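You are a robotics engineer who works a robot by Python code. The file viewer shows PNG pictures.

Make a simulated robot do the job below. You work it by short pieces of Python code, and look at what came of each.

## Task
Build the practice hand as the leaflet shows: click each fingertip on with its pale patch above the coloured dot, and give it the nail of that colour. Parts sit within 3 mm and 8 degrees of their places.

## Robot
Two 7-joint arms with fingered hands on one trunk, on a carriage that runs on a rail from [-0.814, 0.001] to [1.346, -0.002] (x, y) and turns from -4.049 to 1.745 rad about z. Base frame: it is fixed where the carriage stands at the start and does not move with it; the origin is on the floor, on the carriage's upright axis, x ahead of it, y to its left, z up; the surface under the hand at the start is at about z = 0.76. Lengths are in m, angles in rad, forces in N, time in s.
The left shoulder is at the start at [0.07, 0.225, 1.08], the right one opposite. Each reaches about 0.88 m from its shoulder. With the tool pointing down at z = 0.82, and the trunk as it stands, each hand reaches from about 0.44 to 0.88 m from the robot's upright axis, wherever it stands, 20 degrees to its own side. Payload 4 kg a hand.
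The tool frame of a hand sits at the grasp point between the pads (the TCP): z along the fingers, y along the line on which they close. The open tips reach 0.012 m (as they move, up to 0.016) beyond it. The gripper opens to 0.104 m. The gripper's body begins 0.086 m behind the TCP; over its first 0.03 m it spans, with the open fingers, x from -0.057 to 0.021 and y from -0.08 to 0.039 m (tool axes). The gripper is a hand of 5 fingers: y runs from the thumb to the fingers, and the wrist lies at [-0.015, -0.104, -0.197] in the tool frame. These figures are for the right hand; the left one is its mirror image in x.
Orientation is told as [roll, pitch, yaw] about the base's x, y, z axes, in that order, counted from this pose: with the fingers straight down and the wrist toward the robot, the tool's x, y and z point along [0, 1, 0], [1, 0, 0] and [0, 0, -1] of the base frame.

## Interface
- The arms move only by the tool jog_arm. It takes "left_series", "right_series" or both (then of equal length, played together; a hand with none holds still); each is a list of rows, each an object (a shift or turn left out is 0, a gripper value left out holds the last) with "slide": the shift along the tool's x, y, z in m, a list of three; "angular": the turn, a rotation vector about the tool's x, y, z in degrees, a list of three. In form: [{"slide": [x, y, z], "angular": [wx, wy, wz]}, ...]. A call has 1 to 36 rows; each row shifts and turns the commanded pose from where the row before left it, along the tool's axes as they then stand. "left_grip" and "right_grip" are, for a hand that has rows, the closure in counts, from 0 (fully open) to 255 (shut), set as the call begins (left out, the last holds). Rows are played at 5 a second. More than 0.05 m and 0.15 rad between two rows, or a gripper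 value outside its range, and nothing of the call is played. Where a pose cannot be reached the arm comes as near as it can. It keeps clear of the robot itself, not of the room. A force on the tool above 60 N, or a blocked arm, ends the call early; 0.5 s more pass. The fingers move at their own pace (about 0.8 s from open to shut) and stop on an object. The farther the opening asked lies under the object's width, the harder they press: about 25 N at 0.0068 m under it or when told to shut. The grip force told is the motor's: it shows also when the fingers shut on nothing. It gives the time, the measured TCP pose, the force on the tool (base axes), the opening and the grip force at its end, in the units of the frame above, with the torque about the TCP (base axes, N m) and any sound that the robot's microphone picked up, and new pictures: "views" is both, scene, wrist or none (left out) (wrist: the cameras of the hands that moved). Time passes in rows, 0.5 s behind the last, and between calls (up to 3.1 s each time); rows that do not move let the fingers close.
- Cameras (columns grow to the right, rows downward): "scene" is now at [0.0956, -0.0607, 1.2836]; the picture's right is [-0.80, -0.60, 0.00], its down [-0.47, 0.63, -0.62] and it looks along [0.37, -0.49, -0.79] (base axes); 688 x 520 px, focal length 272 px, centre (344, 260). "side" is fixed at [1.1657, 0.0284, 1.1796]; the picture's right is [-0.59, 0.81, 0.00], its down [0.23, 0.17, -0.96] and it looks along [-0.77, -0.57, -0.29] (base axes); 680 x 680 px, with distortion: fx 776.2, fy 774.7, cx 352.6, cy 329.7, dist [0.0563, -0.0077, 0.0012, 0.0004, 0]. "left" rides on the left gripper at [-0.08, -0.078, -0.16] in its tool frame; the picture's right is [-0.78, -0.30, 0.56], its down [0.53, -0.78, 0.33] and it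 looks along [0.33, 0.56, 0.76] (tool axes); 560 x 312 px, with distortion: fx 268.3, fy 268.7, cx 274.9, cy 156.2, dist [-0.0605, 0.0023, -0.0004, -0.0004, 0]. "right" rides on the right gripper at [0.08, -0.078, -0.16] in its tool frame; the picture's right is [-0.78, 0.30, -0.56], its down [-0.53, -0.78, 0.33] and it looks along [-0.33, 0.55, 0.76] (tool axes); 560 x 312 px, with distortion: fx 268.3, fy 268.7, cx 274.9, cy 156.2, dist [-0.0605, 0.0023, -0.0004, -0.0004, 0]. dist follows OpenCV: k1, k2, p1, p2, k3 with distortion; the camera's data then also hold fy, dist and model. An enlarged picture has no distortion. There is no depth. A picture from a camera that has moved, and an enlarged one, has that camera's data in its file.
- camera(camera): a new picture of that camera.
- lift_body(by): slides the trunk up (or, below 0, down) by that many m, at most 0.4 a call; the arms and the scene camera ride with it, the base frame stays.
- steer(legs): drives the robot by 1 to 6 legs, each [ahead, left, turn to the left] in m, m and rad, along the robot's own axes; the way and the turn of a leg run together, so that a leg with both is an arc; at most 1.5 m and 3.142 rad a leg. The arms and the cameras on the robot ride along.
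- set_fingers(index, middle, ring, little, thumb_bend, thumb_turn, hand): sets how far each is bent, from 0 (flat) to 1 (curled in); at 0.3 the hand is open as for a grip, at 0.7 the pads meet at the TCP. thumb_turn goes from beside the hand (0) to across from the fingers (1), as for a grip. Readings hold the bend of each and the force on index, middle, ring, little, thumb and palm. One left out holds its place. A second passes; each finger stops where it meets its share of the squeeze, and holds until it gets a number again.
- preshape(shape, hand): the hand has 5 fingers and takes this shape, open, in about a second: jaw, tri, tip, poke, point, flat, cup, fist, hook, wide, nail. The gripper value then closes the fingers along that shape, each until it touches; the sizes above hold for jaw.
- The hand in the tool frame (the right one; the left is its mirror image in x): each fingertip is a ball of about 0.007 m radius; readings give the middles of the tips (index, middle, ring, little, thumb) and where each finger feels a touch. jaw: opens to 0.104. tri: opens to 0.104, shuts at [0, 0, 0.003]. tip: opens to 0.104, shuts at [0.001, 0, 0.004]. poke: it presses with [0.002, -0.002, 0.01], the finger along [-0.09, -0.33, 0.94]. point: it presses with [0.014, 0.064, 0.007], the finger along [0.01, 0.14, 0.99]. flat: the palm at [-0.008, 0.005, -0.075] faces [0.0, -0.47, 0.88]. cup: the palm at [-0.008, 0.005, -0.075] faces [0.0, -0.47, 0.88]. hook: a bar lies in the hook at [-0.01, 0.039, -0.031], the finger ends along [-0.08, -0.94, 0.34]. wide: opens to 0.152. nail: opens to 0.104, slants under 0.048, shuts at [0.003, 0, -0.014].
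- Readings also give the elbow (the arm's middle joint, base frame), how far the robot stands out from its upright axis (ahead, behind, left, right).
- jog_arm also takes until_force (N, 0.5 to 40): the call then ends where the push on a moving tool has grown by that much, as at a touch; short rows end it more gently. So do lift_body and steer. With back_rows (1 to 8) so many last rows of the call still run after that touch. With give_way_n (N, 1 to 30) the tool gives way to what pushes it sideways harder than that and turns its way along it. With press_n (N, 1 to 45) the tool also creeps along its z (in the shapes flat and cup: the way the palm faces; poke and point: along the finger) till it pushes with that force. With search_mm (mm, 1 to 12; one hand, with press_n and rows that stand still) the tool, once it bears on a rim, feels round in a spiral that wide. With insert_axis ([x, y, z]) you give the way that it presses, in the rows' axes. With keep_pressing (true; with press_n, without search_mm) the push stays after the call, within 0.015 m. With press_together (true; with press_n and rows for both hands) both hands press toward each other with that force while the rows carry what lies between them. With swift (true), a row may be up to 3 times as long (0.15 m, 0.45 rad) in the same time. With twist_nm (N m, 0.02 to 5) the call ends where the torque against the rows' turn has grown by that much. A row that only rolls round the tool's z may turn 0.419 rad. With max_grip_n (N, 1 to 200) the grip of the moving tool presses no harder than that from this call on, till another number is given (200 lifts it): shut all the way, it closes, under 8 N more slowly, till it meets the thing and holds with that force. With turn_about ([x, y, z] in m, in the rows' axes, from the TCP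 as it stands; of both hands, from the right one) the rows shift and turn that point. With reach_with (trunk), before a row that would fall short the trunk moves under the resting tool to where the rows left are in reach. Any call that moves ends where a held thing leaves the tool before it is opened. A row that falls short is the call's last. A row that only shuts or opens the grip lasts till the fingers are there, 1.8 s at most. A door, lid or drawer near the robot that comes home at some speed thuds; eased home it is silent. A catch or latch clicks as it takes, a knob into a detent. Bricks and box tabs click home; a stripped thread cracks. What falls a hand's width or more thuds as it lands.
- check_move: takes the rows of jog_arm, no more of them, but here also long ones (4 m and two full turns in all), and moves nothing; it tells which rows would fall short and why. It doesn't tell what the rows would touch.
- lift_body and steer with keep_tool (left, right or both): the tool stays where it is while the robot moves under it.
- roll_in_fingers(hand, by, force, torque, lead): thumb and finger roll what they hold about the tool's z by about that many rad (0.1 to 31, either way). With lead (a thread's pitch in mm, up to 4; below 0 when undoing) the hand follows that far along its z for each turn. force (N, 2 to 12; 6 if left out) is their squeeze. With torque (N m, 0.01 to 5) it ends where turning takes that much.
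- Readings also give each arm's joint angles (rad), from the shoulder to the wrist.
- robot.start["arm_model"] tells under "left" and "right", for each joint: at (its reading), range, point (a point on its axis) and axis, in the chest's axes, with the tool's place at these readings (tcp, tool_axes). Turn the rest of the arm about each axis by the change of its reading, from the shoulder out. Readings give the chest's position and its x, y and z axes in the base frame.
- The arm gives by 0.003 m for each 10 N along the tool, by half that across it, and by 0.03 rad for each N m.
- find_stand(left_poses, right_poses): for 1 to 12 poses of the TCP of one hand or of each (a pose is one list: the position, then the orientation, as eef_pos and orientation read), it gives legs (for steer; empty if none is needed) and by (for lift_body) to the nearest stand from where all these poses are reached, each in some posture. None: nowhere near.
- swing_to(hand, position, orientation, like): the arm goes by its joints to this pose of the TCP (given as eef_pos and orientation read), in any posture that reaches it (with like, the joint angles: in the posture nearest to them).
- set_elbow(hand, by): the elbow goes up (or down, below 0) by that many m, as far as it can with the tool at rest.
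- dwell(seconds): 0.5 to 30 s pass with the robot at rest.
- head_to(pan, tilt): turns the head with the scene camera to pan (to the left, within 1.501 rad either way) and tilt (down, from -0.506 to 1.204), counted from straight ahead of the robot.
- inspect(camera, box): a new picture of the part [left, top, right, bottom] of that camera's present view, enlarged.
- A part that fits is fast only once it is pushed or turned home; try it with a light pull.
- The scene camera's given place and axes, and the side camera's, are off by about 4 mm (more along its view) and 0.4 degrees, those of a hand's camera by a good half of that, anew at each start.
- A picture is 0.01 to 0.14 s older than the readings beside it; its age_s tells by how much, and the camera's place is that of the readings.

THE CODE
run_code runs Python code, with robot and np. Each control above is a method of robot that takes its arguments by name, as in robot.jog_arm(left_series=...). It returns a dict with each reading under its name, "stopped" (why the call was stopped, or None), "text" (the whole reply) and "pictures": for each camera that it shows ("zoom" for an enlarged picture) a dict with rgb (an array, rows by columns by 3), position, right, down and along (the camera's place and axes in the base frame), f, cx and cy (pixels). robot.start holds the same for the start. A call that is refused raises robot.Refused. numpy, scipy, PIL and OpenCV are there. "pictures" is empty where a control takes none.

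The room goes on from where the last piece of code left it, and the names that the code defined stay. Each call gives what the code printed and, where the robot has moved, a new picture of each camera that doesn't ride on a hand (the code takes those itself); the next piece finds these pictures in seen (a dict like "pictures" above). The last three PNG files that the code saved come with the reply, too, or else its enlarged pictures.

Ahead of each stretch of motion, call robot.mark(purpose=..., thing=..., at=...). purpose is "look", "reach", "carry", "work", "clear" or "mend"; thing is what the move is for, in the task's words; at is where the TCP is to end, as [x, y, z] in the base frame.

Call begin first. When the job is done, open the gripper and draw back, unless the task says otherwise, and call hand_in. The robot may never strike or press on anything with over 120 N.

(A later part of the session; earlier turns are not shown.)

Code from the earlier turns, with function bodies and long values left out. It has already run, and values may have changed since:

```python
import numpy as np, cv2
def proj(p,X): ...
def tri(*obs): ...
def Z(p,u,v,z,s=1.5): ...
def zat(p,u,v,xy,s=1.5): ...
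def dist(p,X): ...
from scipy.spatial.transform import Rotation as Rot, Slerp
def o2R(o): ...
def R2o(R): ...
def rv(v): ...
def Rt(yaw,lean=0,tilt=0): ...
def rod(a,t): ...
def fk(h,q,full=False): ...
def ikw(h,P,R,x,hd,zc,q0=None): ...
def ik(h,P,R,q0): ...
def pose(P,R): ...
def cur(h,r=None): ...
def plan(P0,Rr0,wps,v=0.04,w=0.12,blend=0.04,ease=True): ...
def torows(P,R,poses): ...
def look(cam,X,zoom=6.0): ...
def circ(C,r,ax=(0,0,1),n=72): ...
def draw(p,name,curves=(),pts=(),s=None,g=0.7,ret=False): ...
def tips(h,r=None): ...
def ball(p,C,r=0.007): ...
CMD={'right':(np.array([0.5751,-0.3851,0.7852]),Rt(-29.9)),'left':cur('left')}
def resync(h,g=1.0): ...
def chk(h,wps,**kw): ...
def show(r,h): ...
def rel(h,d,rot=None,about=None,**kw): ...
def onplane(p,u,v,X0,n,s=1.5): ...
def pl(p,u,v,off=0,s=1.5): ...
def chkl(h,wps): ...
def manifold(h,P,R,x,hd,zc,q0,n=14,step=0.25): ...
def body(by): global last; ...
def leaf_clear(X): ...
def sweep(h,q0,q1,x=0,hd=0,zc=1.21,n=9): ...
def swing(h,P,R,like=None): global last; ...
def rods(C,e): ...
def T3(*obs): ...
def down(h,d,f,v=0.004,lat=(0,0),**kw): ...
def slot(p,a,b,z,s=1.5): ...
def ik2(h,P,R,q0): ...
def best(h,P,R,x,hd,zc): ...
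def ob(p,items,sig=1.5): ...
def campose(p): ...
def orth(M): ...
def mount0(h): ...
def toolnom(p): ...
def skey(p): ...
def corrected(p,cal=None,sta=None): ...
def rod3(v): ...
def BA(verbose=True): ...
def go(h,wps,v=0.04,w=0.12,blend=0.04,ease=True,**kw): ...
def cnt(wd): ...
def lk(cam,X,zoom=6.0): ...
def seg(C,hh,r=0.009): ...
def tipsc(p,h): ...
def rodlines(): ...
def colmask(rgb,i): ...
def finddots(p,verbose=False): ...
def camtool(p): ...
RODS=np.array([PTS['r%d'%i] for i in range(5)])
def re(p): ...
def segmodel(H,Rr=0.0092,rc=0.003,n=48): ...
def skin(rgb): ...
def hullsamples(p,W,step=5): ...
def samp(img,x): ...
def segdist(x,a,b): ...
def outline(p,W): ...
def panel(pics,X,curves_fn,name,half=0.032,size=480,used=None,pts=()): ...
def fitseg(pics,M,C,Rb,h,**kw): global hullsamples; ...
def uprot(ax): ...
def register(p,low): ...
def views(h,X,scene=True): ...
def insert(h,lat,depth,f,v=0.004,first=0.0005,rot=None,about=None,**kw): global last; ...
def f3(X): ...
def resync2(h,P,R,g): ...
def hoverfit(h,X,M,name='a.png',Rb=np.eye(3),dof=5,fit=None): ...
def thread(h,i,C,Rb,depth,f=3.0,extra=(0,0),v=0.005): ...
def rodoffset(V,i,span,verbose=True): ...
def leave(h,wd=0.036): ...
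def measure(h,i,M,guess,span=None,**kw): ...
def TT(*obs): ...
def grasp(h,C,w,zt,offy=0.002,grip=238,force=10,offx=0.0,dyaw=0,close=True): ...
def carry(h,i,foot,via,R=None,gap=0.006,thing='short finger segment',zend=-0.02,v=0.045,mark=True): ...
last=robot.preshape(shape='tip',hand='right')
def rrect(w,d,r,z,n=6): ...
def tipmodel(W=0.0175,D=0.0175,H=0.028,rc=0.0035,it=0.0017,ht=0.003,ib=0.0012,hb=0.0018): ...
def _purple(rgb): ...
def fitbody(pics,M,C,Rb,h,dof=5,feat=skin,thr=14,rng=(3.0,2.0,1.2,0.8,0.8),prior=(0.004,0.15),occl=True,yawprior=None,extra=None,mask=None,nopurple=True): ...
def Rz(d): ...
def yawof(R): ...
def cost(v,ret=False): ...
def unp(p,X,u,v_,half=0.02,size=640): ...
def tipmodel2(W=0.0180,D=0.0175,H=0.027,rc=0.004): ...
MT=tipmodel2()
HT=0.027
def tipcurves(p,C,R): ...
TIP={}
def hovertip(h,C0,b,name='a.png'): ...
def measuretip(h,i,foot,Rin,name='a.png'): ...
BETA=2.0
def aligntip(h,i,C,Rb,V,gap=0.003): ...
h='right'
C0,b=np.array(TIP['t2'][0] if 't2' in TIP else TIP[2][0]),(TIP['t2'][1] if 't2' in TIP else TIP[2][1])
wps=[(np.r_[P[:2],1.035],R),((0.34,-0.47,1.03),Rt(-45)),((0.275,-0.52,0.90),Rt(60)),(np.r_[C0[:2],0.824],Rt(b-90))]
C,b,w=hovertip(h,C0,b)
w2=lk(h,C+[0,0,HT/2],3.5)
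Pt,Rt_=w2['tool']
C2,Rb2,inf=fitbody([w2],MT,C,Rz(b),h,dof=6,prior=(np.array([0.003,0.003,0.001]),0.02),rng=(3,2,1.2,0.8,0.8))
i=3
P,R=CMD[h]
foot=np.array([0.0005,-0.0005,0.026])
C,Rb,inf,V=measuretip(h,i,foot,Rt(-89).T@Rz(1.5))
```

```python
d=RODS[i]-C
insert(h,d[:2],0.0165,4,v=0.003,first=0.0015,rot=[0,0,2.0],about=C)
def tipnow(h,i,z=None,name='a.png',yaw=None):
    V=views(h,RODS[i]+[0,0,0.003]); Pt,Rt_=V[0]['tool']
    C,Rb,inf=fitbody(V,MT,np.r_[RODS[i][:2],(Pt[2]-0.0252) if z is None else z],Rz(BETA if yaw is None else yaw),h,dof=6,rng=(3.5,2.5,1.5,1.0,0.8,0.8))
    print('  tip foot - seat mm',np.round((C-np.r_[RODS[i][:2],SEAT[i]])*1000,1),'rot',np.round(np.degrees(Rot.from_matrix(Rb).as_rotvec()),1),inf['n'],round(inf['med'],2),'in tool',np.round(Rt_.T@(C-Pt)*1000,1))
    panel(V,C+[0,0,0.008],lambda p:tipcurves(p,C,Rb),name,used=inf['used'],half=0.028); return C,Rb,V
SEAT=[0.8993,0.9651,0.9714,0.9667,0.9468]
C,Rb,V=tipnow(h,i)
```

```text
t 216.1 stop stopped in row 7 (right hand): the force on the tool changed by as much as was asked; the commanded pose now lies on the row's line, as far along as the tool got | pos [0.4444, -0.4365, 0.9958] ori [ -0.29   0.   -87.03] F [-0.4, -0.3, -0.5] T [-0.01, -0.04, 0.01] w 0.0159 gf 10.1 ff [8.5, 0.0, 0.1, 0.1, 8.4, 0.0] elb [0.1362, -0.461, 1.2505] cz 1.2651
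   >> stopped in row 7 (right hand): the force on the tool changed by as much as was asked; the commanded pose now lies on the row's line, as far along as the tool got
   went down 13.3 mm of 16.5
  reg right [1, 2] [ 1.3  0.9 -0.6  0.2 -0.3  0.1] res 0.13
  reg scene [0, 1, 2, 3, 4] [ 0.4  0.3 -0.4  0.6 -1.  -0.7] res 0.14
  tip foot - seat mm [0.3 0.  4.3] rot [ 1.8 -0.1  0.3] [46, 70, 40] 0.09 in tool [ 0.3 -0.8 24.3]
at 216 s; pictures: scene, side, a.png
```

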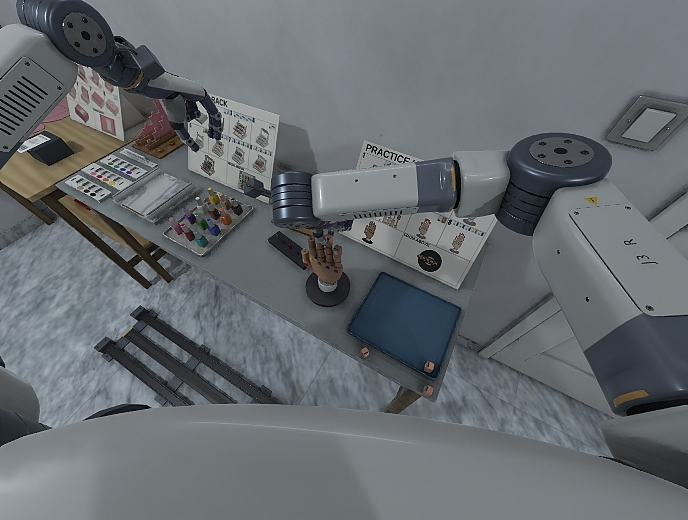

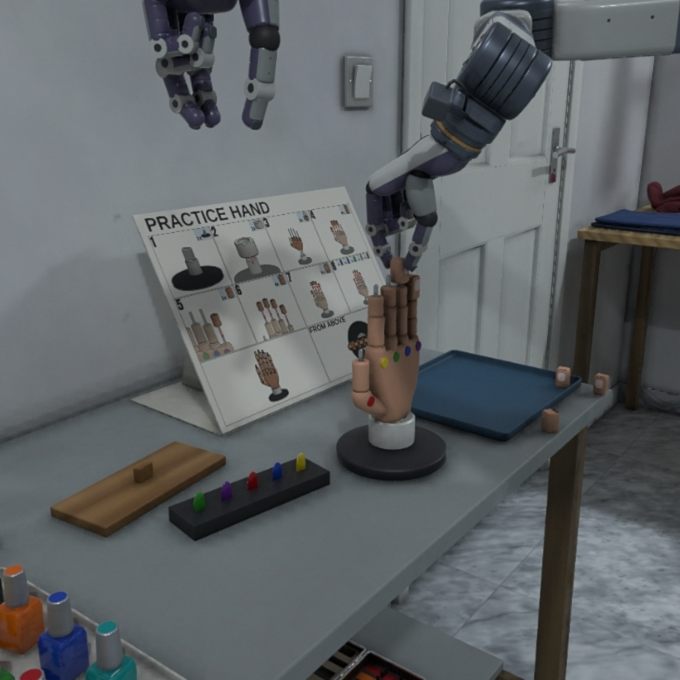

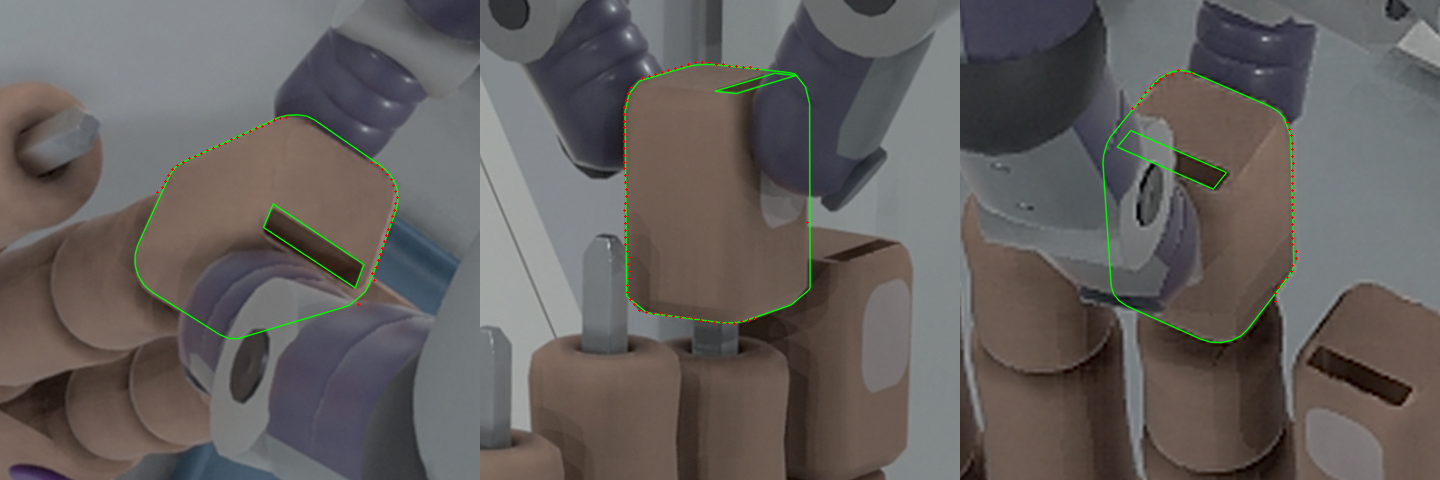

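```python
robot.mark(purpose='work',thing='fingertip',at=f3(np.r_[RODS[i][:2],SEAT[i]+0.0245]))
r=down(h,0.0105,13,v=0.0015)
print([l for l in r['text'].split('\n') if 'heard' in l]); print(CMD[h][0])
C,Rb,V=tipnow(h,i,z=SEAT[i])
```

```text
t 217.9 stop None | pos [0.4459, -0.4368, 0.9891] ori [ -0.06  -0.23 -87.03] F [-0.1, 0.6, 7.2] T [0.04, 0.01, 0.02] w 0.0165 gf 10.2 ff [8.9, 0.0, 0.1, 0.0, 9.7, 0.0] elb [0.1338, -0.4577, 1.2446] cz 1.267
   >> heard: snap
   meas-cmd mm [ 0.1 -0.1  4.3] deg [-0.28 -0.15 -0.13]
['heard: snap']
[ 0.4458 -0.4367  0.9848]
  reg right [1, 2] [ 0.7  0.4 -0.5  0.1 -0.2  0.1] res 0.14
  reg scene [0, 1, 2, 3, 4] [ 0.4  0.4 -0.3  0.7 -1.3 -0.8] res 0.16
  tip foot - seat mm [ 0.1  0.1 -0.7] rot [1.3 1.1 0.1] [45, 50, 45] 0.08 in tool [-0.1 -1.2 22.6]
at 218 s; pictures: scene, side, a.png
```

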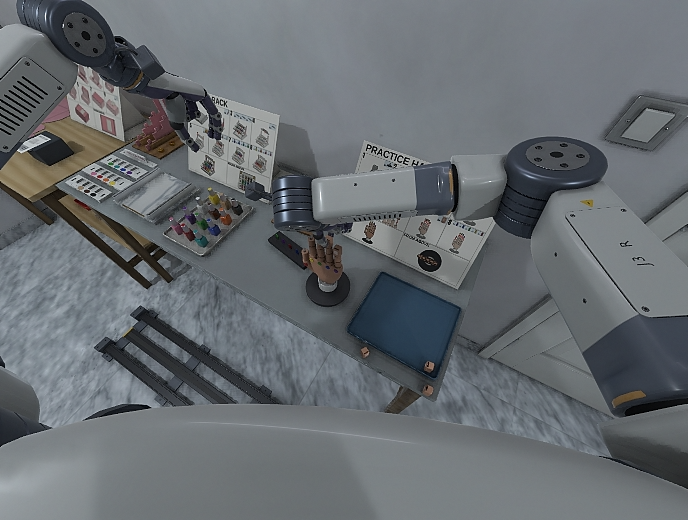

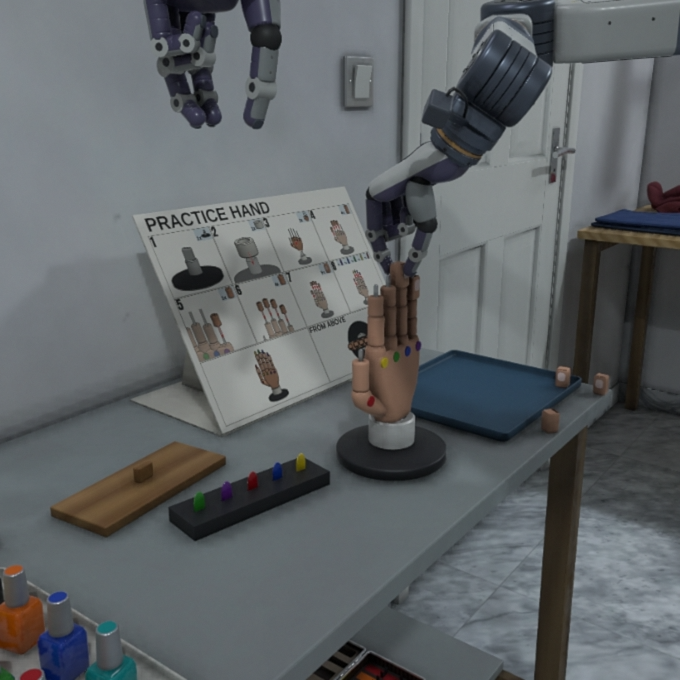

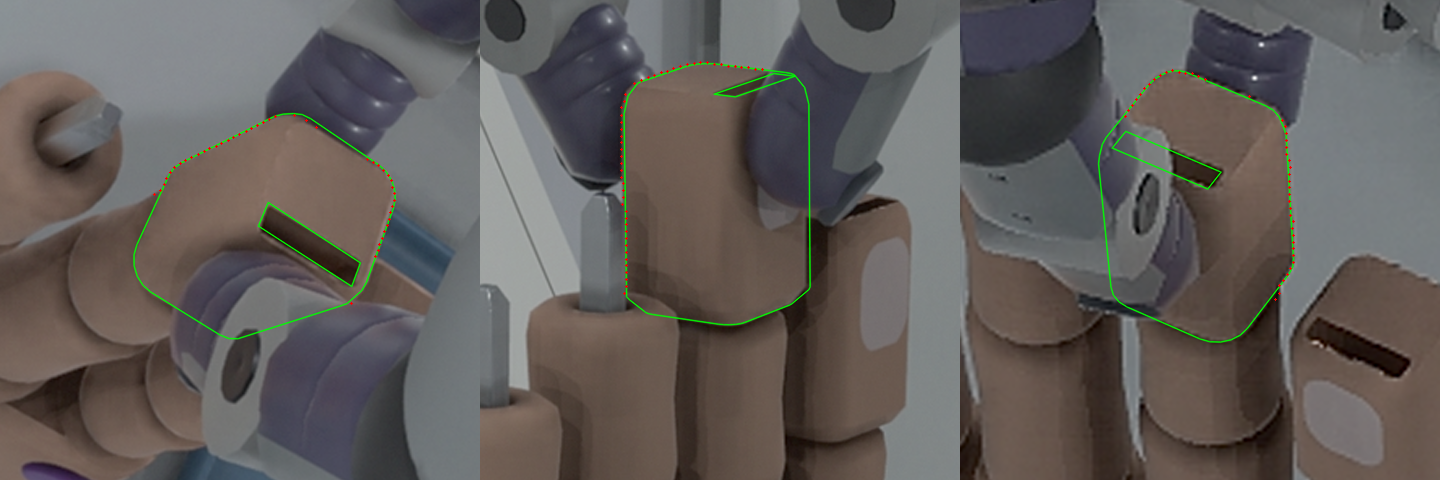

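```python
r=rel(h,[0,0,0.0056],v=0.002,ease=False,still=2)
C,Rb,V=tipnow(h,i,z=SEAT[i],name='b.png')
assert r[h+'_contact_force'][2]<-0.5 and C[2]-SEAT[i]<0.001
robot.mark(purpose='clear',thing='fingertip',at=[0.446,-0.436,1.04])
leave(h,0.033)
P,R=CMD[h]; C0,b=TIP['t3']
wps=[(np.r_[P[:2],1.05],R),((0.355,-0.385,1.03),Rt(-65)),((0.28,-0.32,0.90),Rt(-38)),(np.r_[C0[:2],0.820],Rt(b-90))]
robot.mark(purpose='reach',thing='fingertip',at=f3(np.r_[C0[:2],0.7854]))
go(h,wps,v=0.045,w=0.14,still=1)
C,b,w=hovertip(h,C0,b)
```

```text
t 218.9 stop None | pos [0.4447, -0.4367, 0.9923] ori [ -0.34  -0.06 -87.03] F [0.23, -0.2, -0.91] T [0.01, 0.01, -0.02] w 0.0151 gf 10.4 ff [8.0, 0.0, 0.0, 0.0, 8.0, 0.1] elb [0.138, -0.4582, 1.2476] cz 1.2668
   meas-cmd mm [-1.1  0.   1.9] deg [-0.13  0.14 -0.13]
  reg right [0, 1, 2] [ 1.7  1.3 -0.4 -0.  -0.9 -0.3] res 0.19
  reg scene [0, 1, 2, 3, 4] [ 0.3  0.3 -0.3  0.6 -1.  -0.6] res 0.1
  tip foot - seat mm [ 0.2  0.1 -0.6] rot [ 0.7 -0.1  1.5] [47, 52, 38] 0.08 in tool [-0.3 -0.5 25.5]
t 223.3 stop None | pos [0.2761, -0.3135, 0.8212] ori [ -0.06  -0.17 -32.72] F [-0.2, -0.3, -0.3] T [0.02, -0.02, 0.0] w 0.0348 gf 0.1 ff [0.0, 0.0, 0.1, 0.0, 0.1, 0.1] elb [-0.0302, -0.4759, 1.1513] cz 1.2683
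   meas-cmd mm [1.5 0.8 1.2] deg [-0.14 -0.11 -0.1 ]
  seen minus known mm [ 1.  -0.2  0.9] yaw 57.3 was 57.4 tool yaw+90 57.2 [109] 0.05 tool [ 0.2752 -0.3142  0.821 ]
at 223 s; pictures: scene, side, b.png, a.png
```

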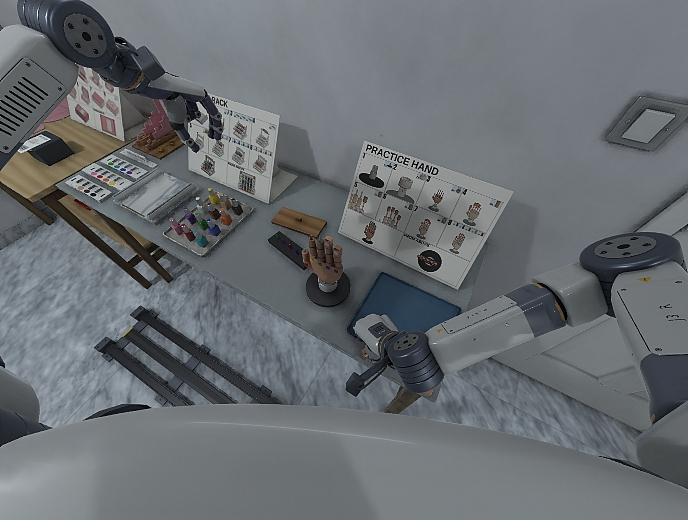

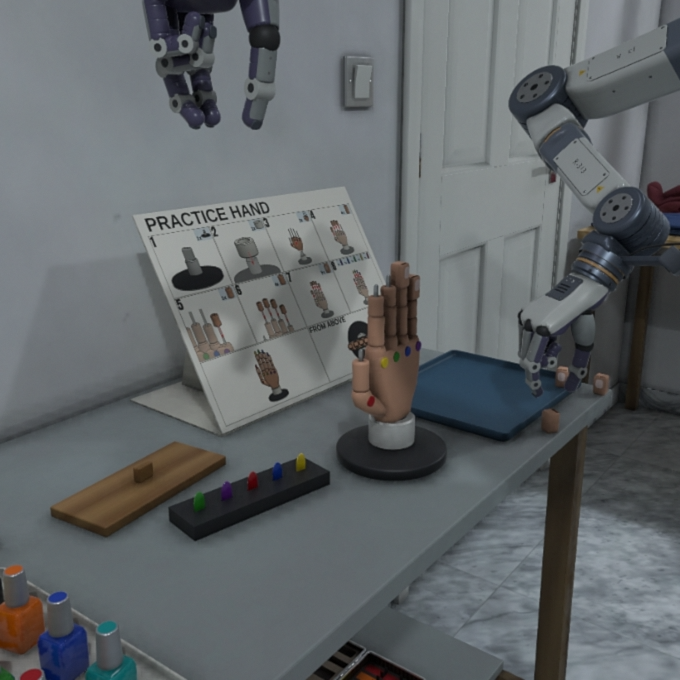

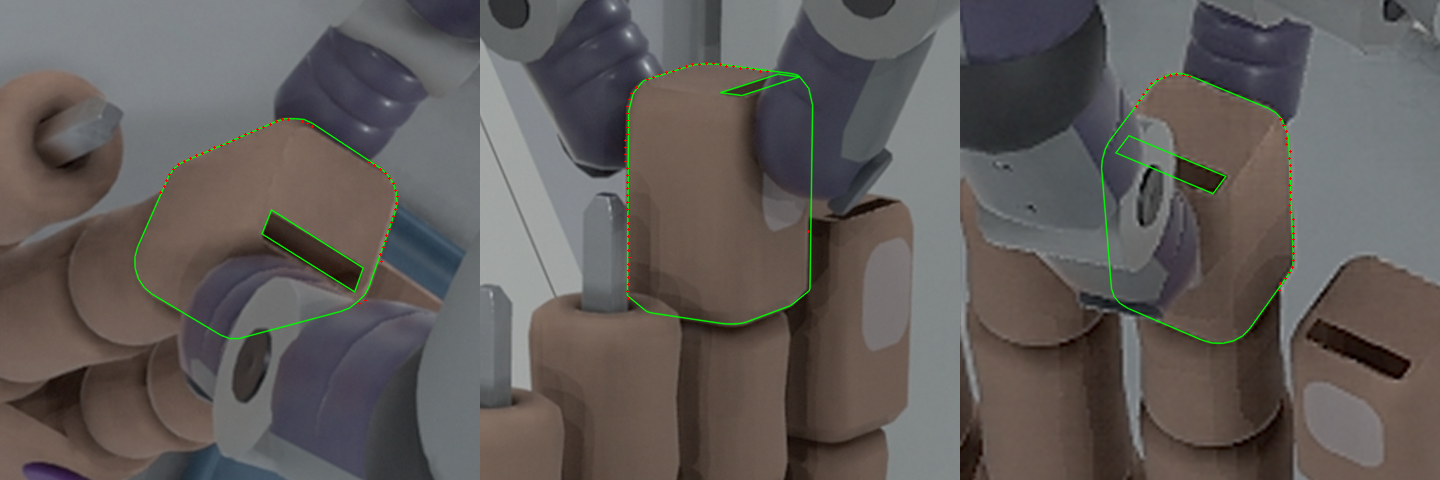

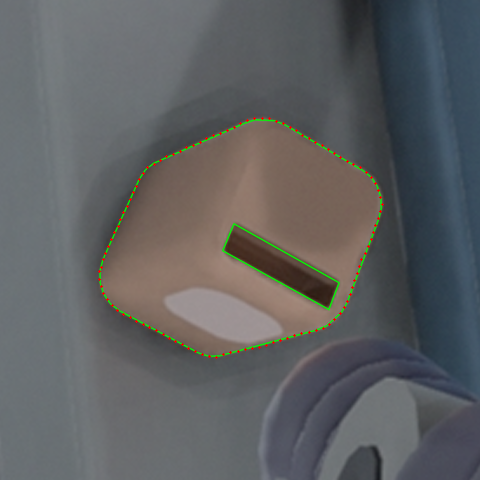

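```python
grasp(h,C,w,0.7854,offy=-0.0008,grip=231,force=10,offx=0.0,dyaw=b-57.2)
w2=lk(h,C+[0,0,HT/2],3.5); Pt,Rt_=w2['tool']
C2,Rb2,inf=fitbody([w2],MT,C,Rz(b),h,dof=6,prior=(np.array([0.003,0.003,0.001]),0.02),rng=(3,2,1.2,0.8,0.8))
foot=Rt_.T@(C2-Pt); print(np.round(foot*1000,1),yawof(Rb2),inf['n'],inf['med'])
assert abs(yawof(Rb2)-b)<6 and np.abs(foot[:2]).max()<0.003 and last[h+'_gripper_width']>0.013
i=2; P,R=CMD[h]; foot=np.array([0.0005,-0.0005,0.0255])
carry(h,i,foot,[(np.r_[P[:2],0.85],R),((0.31,-0.345,0.97),Rt(-55)),((0.40,-0.41,1.05),Rt(-82))],R=Rt(-87.5),gap=0.005,thing='fingertip',zend=0.0137)
C,Rb,inf,V=measuretip(h,i,foot,Rt(-87.5).T@Rz(1.5))
```

```text
t 226.1 stop None | pos [0.2762, -0.3156, 0.786] ori [ -0.06  -0.17 -32.72] F [-0.05, 0.24, 0.33] T [-0.02, -0.02, -0.01] w 0.0162 gf 9.3 ff [8.6, 0.1, 0.1, 0.1, 8.7, 0.0] elb [-0.031, -0.4649, 1.1299] cz 1.2683
   meas-cmd mm [-0.1 -0.4  0.9] deg [-0.02 -0.06 -0.13]
  touch [[0.0017, 0.0084, 0.0033], None, None, None, [-0.0001, -0.0095, 0.0015]]
[ 0.8 -1.4 25.4] 58.72647115705175 [84] 0.07299061661407243
t 229.0 stop None | pos [0.4704, -0.4378, 1.0139] ori [  0.06   0.   -87.49] F [-0.2, -0.1, 0.0] T [0.0, -0.04, 0.01] w 0.0161 gf 10.4 ff [8.4, 0.1, 0.0, 0.0, 8.4, 0.0] elb [0.1525, -0.4489, 1.2365] cz 1.2675
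   meas-cmd mm [ 0.7 -2.1 -0.3] deg [ 0.   -0.06  0.01]
  reg right [1, 2] [-0.   0.5 -0.3  0.2 -0.   0. ] res 0.08
  reg scene [0, 1, 2, 3, 4] [ 0.3  0.3 -0.2  0.6 -1.1 -0.6] res 0.12
   rod 2 right off mm 0.23 q 2.6
   rod 2 side off mm -0.17 q 13.2
   rod 2 scene off mm -0.04 q 5.1
  foot-rod mm [ 1.32 -0.8   6.14] rot deg [1.7 0.5 0.1] [63, 72, 46] 0.09 in tool [ 1.4 -1.8 23.8] sd [ 0.1  0.2  0.1 10.5  8.6 25.1] rod shift [-0.1  -0.04  0.  ]
at 229 s; pictures: scene, side, a.png
```

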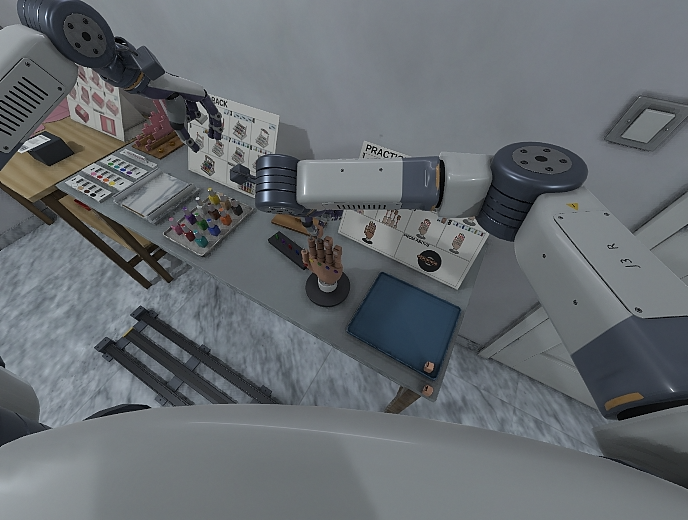

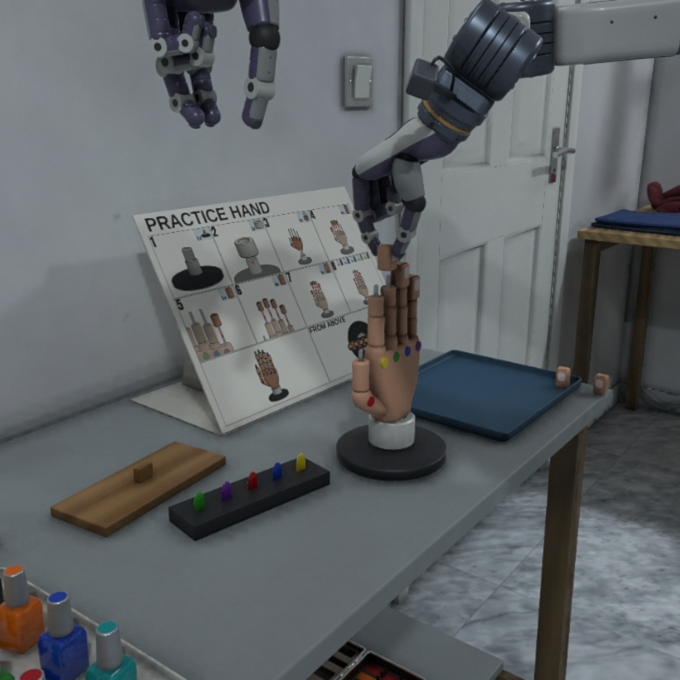

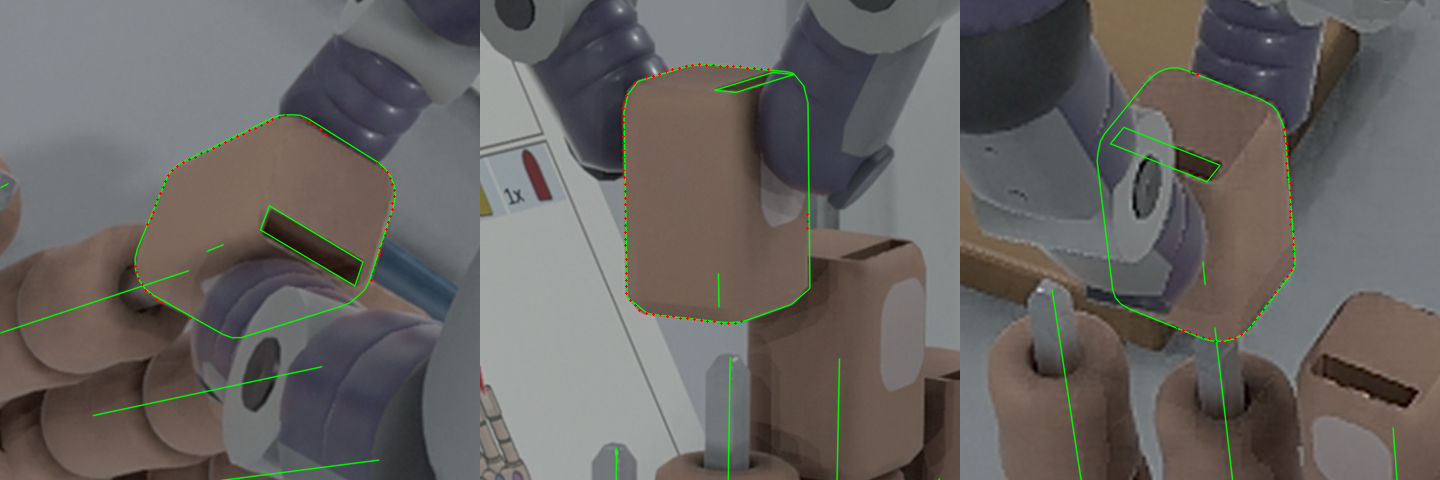

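```python
def seat(h,i,C,rot=0.0,name='a.png'):
    d=RODS[i]-C
    insert(h,d[:2],C[2]-SEAT[i]-0.0035,4,v=0.003,first=0.002,rot=[0,0,rot],about=C)
    C,Rb,V=tipnow(h,i,name='c.png'); gap=C[2]-SEAT[i]
    assert gap<0.007 and np.linalg.norm(C[:2]-RODS[i][:2])<0.0015, 'not on the rod'
    robot.mark(purpose='work',thing='fingertip',at=f3(np.r_[RODS[i][:2],SEAT[i]+0.0245]))
    r=down(h,gap+0.006,13,v=0.0015); print(CMD[h][0])
    return tipnow(h,i,z=SEAT[i],name=name)
C,Rb,V=seat(h,i,C,rot=0.5)
```

```text
t 230.8 stop stopped in row 7 (right hand): the force on the tool changed by as much as was asked; the commanded pose now lies on the row's line, as far along as the tool got | pos [0.4685, -0.4358, 1.007] ori [  0.06  -0.23 -86.97] F [0.2, -0.8, -0.7] T [0.02, 0.03, 0.0] w 0.0162 gf 9.6 ff [8.9, 0.1, 0.0, 0.1, 8.7, 0.0] elb [0.1546, -0.4483, 1.2363] cz 1.2675
   >> stopped in row 7 (right hand): the force on the tool changed by as much as was asked; the commanded pose now lies on the row's line, as far along as the tool got
   went down 6.9 mm of 15.0
  reg right [1, 2] [ 0.6  0.5 -0.5  0.2 -0.3 -0.2] res 0.26
  reg scene [0, 1, 2, 3, 4] [ 0.3  0.2 -0.2  0.4 -1.3 -1.2] res 0.19
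  tip foot - seat mm [-0.1  0.8 10.3] rot [1.2 0.3 4. ] [46, 72, 30] 0.06 in tool [ 1.2 -1.8 24.1]
Traceback (most recent call last):
  File "code99", line 9, in <module>
    C,Rb,V=seat(h,i,C,rot=0.5)
           ~~~~^^^^^^^^^^^^^^^
  File "code99", line 5, in seat
    assert gap<0.007 and np.linalg.norm(C[:2]-RODS[i][:2])<0.0015, 'not on the rod'
           ^^^^^^^^^^^^^^^^^^^^^^^^^^^^^^^^^^^^^^^^^^^^^^^^^^^^^^
AssertionError: not on the rod
at 231 s; pictures: scene, side, c.png
```

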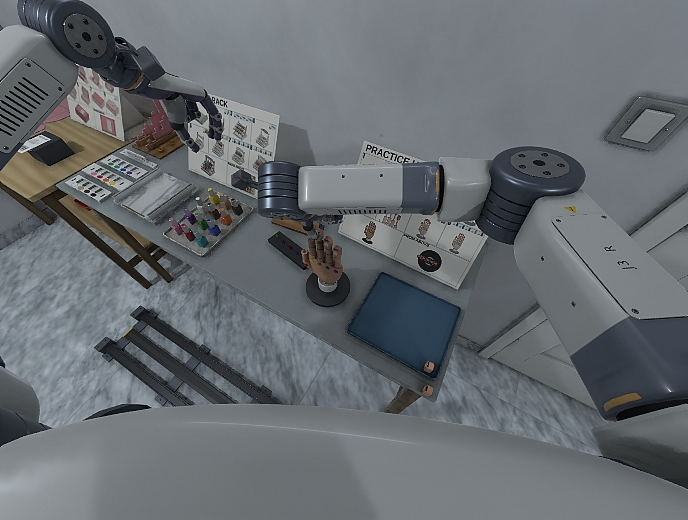

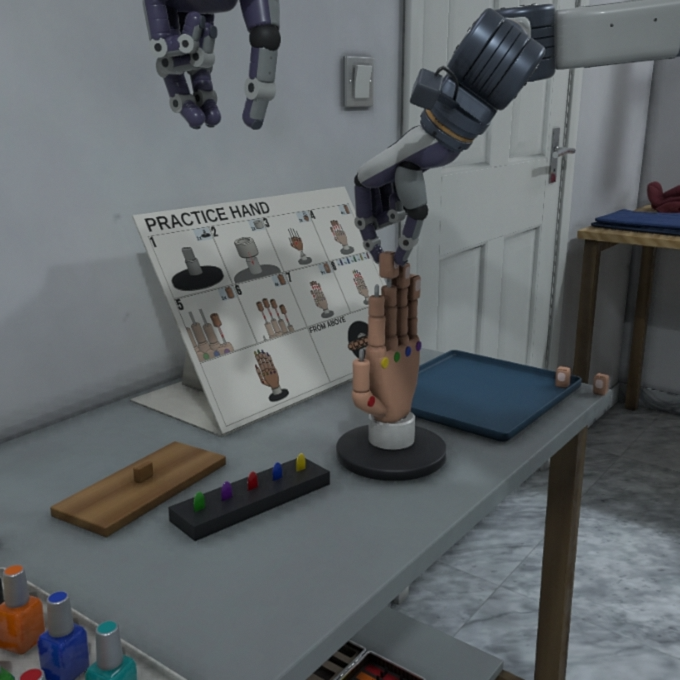

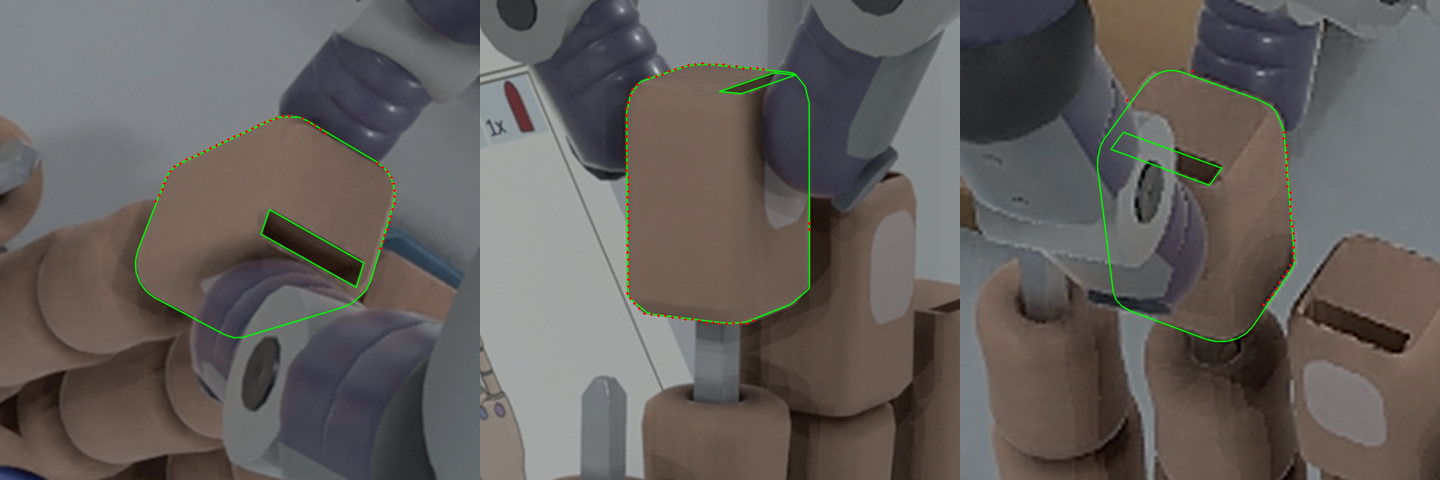

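```python
C=np.r_[RODS[i][:2],SEAT[i]]+[-0.0001,0.0008,0.0103]
insert(h,[0,-0.0006],0.0075,5,v=0.002,first=0.0,rot=[0,0,-2],about=C)
C,Rb,V=tipnow(h,i)
```

```text
t 232.4 stop None | pos [0.4674, -0.4375, 1.0018] ori [  0.    -0.29 -88.75] F [0.3, -0.5, 2.9] T [-0.04, 0.01, -0.01] w 0.0162 gf 10.2 ff [9.5, 0.0, 0.1, 0.0, 8.9, 0.1] elb [0.1558, -0.4467, 1.2271] cz 1.2676
   went down 5.2 mm of 7.5
  reg right [0, 1, 2] [ 1.1  1.3  0.   0.1 -1.5 -0.3] res 0.52
  reg scene [0, 1, 2, 3, 4] [ 0.3  0.3 -0.3  0.5 -1.6 -1.6] res 0.2
  tip foot - seat mm [0.  0.4 5.7] rot [ 0.6 -1.4  2.6] [46, 70, 20] 0.08 in tool [ 1.3 -1.1 24.6]
at 232 s; pictures: scene, side, a.png
```

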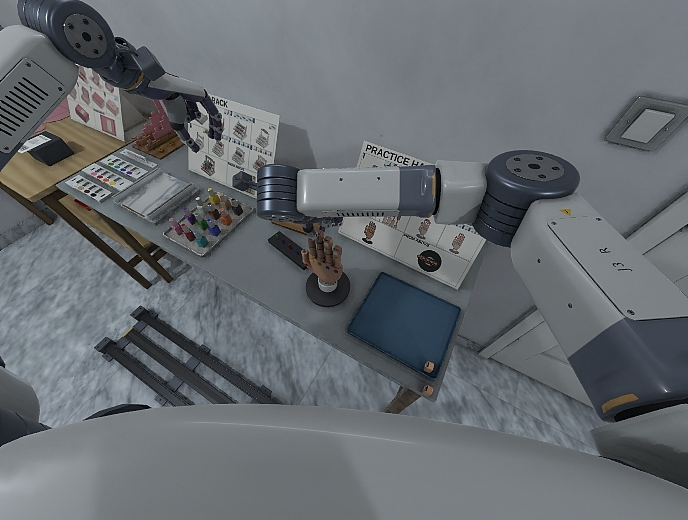

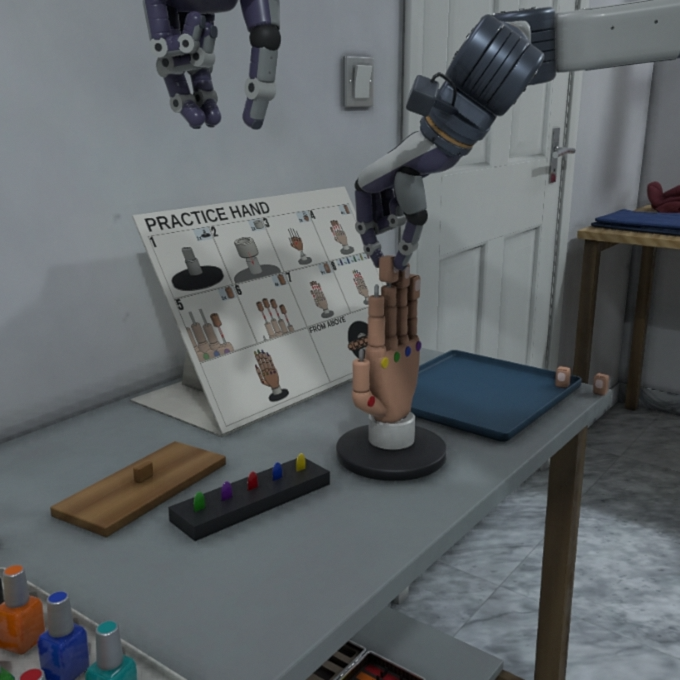

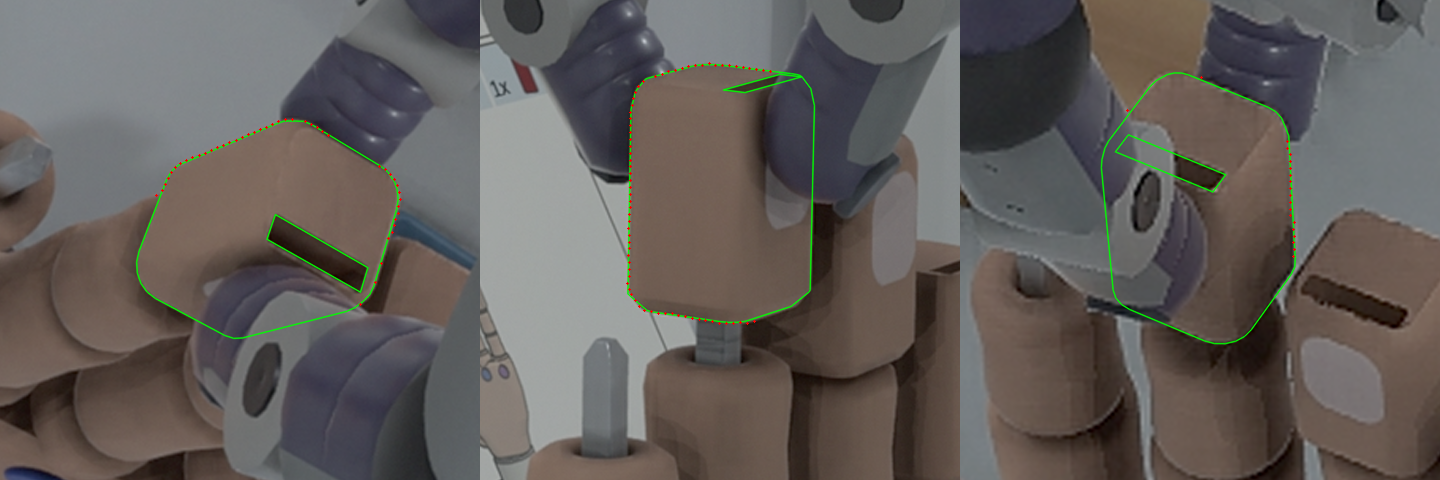

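```python
robot.mark(purpose='work',thing='fingertip',at=f3(np.r_[RODS[i][:2],SEAT[i]+0.0245]))
r=down(h,0.0095,11,v=0.0015,lat=(0.0005,0)); print(CMD[h][0])
C,Rb,V=tipnow(h,i,z=SEAT[i])
```

```text
t 234.1 stop None | pos [0.4685, -0.4356, 0.9949] ori [  0.17  -0.34 -88.87] F [0.1, -1.2, 8.3] T [-0.03, -0.04, 0.02] w 0.0162 gf 9.9 ff [10.2, 0.0, 0.0, 0.0, 9.4, 0.0] elb [0.1526, -0.4467, 1.2263] cz 1.268
   >> heard: snap
   meas-cmd mm [-0.6  1.4  5. ] deg [-0.33 -0.2   0.14]
[ 0.4691 -0.437   0.9899]
  reg right [1, 2] [ 1.   0.3 -0.6  0.1 -0.4 -0.2] res 0.24
  reg scene [0, 1, 2, 3, 4] [ 0.2  0.2 -0.2  0.5 -1.5 -1.6] res 0.25
  tip foot - seat mm [ 0.3  0.7 -0.5] rot [ 0.9 -0.8  3.1] [45, 52, 18] 0.06 in tool [ 1.1 -1.4 23.3]
at 234 s; pictures: scene, side, a.png
```

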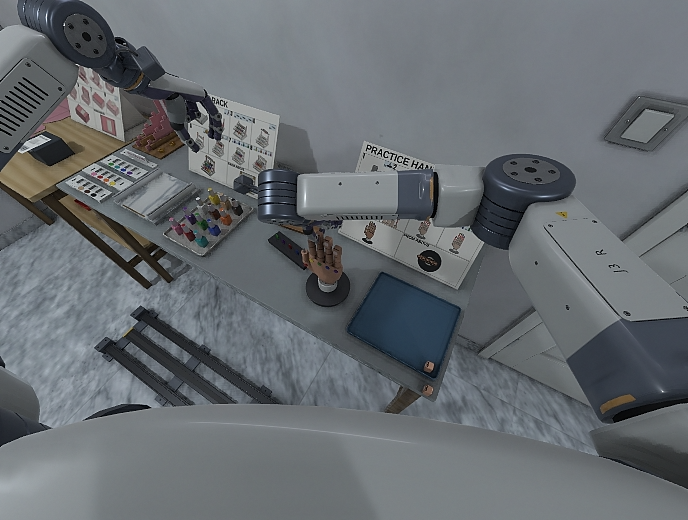

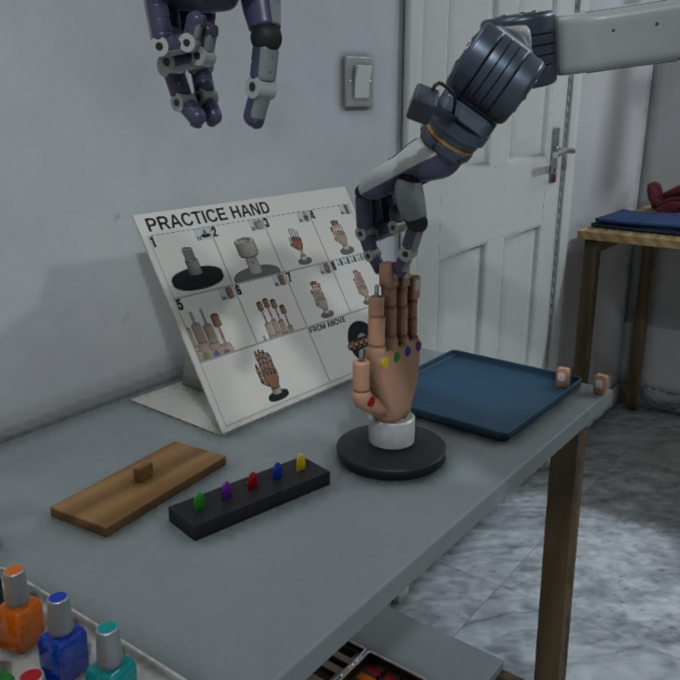

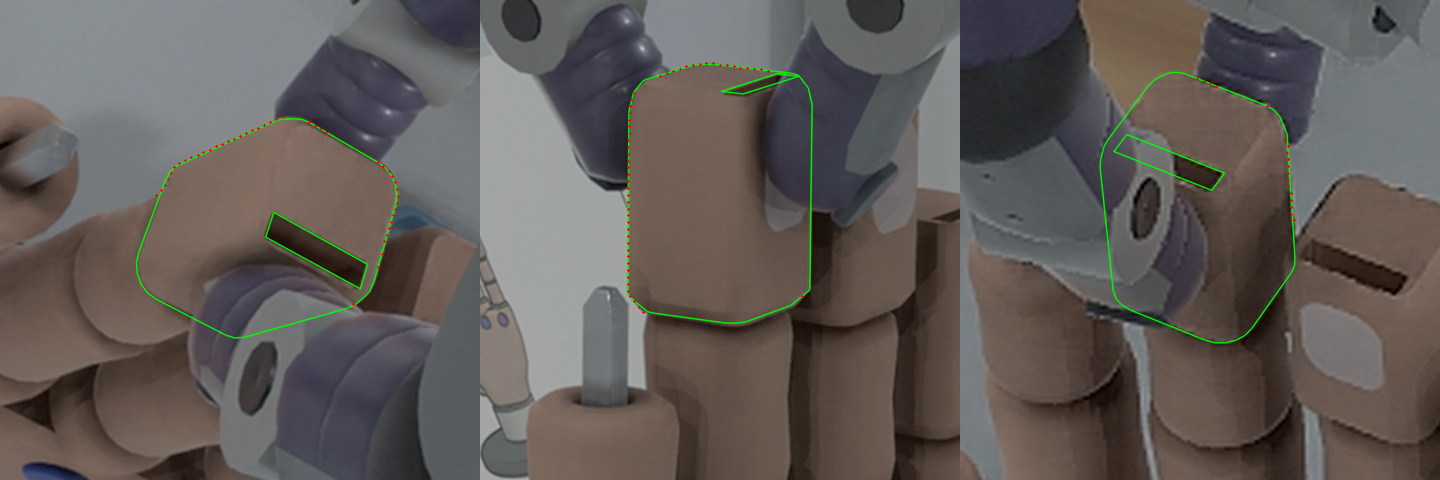

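```python
r=rel(h,[0,0,0.0063],rot=[0,0,-1],about=C,v=0.002,ease=False,still=2)
C,Rb,V=tipnow(h,i,z=SEAT[i],name='b.png')
def camuv(P,R,X,h='right'):
    s=1 if h=='right' else -1
    o=P+R@np.array([0.08*s,-0.078,-0.16]); 
    rt,dn,al=([-0.78,0.30,-0.56],[-0.53,-0.78,0.33],[-0.33,0.55,0.76]) if s==1 else ([-0.78,-0.30,0.56],[0.53,-0.78,0.33],[0.33,0.56,0.76])
    d=R.T@(np.array(X)-o); return np.round([275+268*(d@rt)/(d@al),156+268*(d@dn)/(d@al)]),round(np.linalg.norm(d),3)
for P in ([0.05,-0.56,1.10],[0.1,-0.56,1.15],[0.0,-0.5,1.1]):
    for yaw in (-50,-30,-15,0,20):
        print(P,yaw,camuv(np.array(P),Rt(yaw),[0.47,-0.43,1.0]),camuv(np.array(P),Rt(yaw),[0.52,-0.43,0.93]))
```

```text
t 235.6 stop None | pos [0.4682, -0.4346, 0.9959] ori [ -0.11  -0.06 -89.78] F [0.28, -0.1, -0.75] T [0.01, -0.01, -0.02] w 0.0161 gf 9.9 ff [8.5, 0.1, 0.0, 0.0, 8.3, 0.1] elb [0.1526, -0.4468, 1.2238] cz 1.2675
   meas-cmd mm [-0.9  2.4 -0.3] deg [-0.05  0.09  0.22]
  reg right [0, 1, 2] [ 1.9  0.5  0.5  0.4 -0.9  0. ] res 0.2
  reg scene [0, 1, 2, 3, 4] [ 0.   0.1  0.   0.2 -1.1 -0.6] res 0.17
  tip foot - seat mm [ 0.2  1.2 -0.4] rot [ 1.1 -0.8  3.8] [44, 53, 17] 0.11 in tool [ 0.8 -1.4 25.1]
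[0.05, -0.56, 1.1] -50 (array([-109., -175.]), np.float64(0.485)) (array([ -86., -128.]), np.float64(0.566))
[0.05, -0.56, 1.1] -30 (array([  92., -122.]), np.float64(0.518)) (array([ 93., -90.]), np.float64(0.597))
[0.05, -0.56, 1.1] -15 (array([186., -80.]), np.float64(0.542)) (array([180., -54.]), np.float64(0.621))
[0.05, -0.56, 1.1] 0 (array([254., -38.]), np.float64(0.564)) (array([245., -17.]), np.float64(0.642))
[0.05, -0.56, 1.1] 20 (array([321.,  19.]), np.float64(0.588)) (array([309.,  36.]), np.float64(0.664))
[0.1, -0.56, 1.15] -50 (array([-68., -69.]), np.float64(0.475)) (array([-55., -47.]), np.float64(0.558))
[0.1, -0.56, 1.15] -30 (array([ 87., -55.]), np.float64(0.505)) (array([ 89., -35.]), np.float64(0.588))
[0.1, -0.56, 1.15] -15 (array([168., -31.]), np.float64(0.527)) (array([166., -14.]), np.float64(0.609))
[0.1, -0.56, 1.15] 0 (array([230.,  -2.]), np.float64(0.547)) (array([225.,  14.]), np.float64(0.628))
[0.1, -0.56, 1.15] 20 (array([292.,  43.]), np.float64(0.569)) (array([284.,  57.]), np.float64(0.65))
[0.0, -0.5, 1.1] -50 (array([ -24., -183.]), np.float64(0.529)) (array([ -20., -141.]), np.float64(0.608))
[0.0, -0.5, 1.1] -30 (array([ 147., -116.]), np.float64(0.563)) (array([139., -88.]), np.float64(0.64))
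[0.0, -0.5, 1.1] -15 (array([229., -69.]), np.float64(0.586)) (array([218., -47.]), np.float64(0.663))
[0.0, -0.5, 1.1] 0 (array([289., -23.]), np.float64(0.607)) (array([276.,  -6.]), np.float64(0.683))
[0.0, -0.5, 1.1] 20 (array([349.,  37.]), np.float64(0.627)) (array([335.,  51.]), np.float64(0.703))
at 236 s; pictures: scene, side, b.png
```

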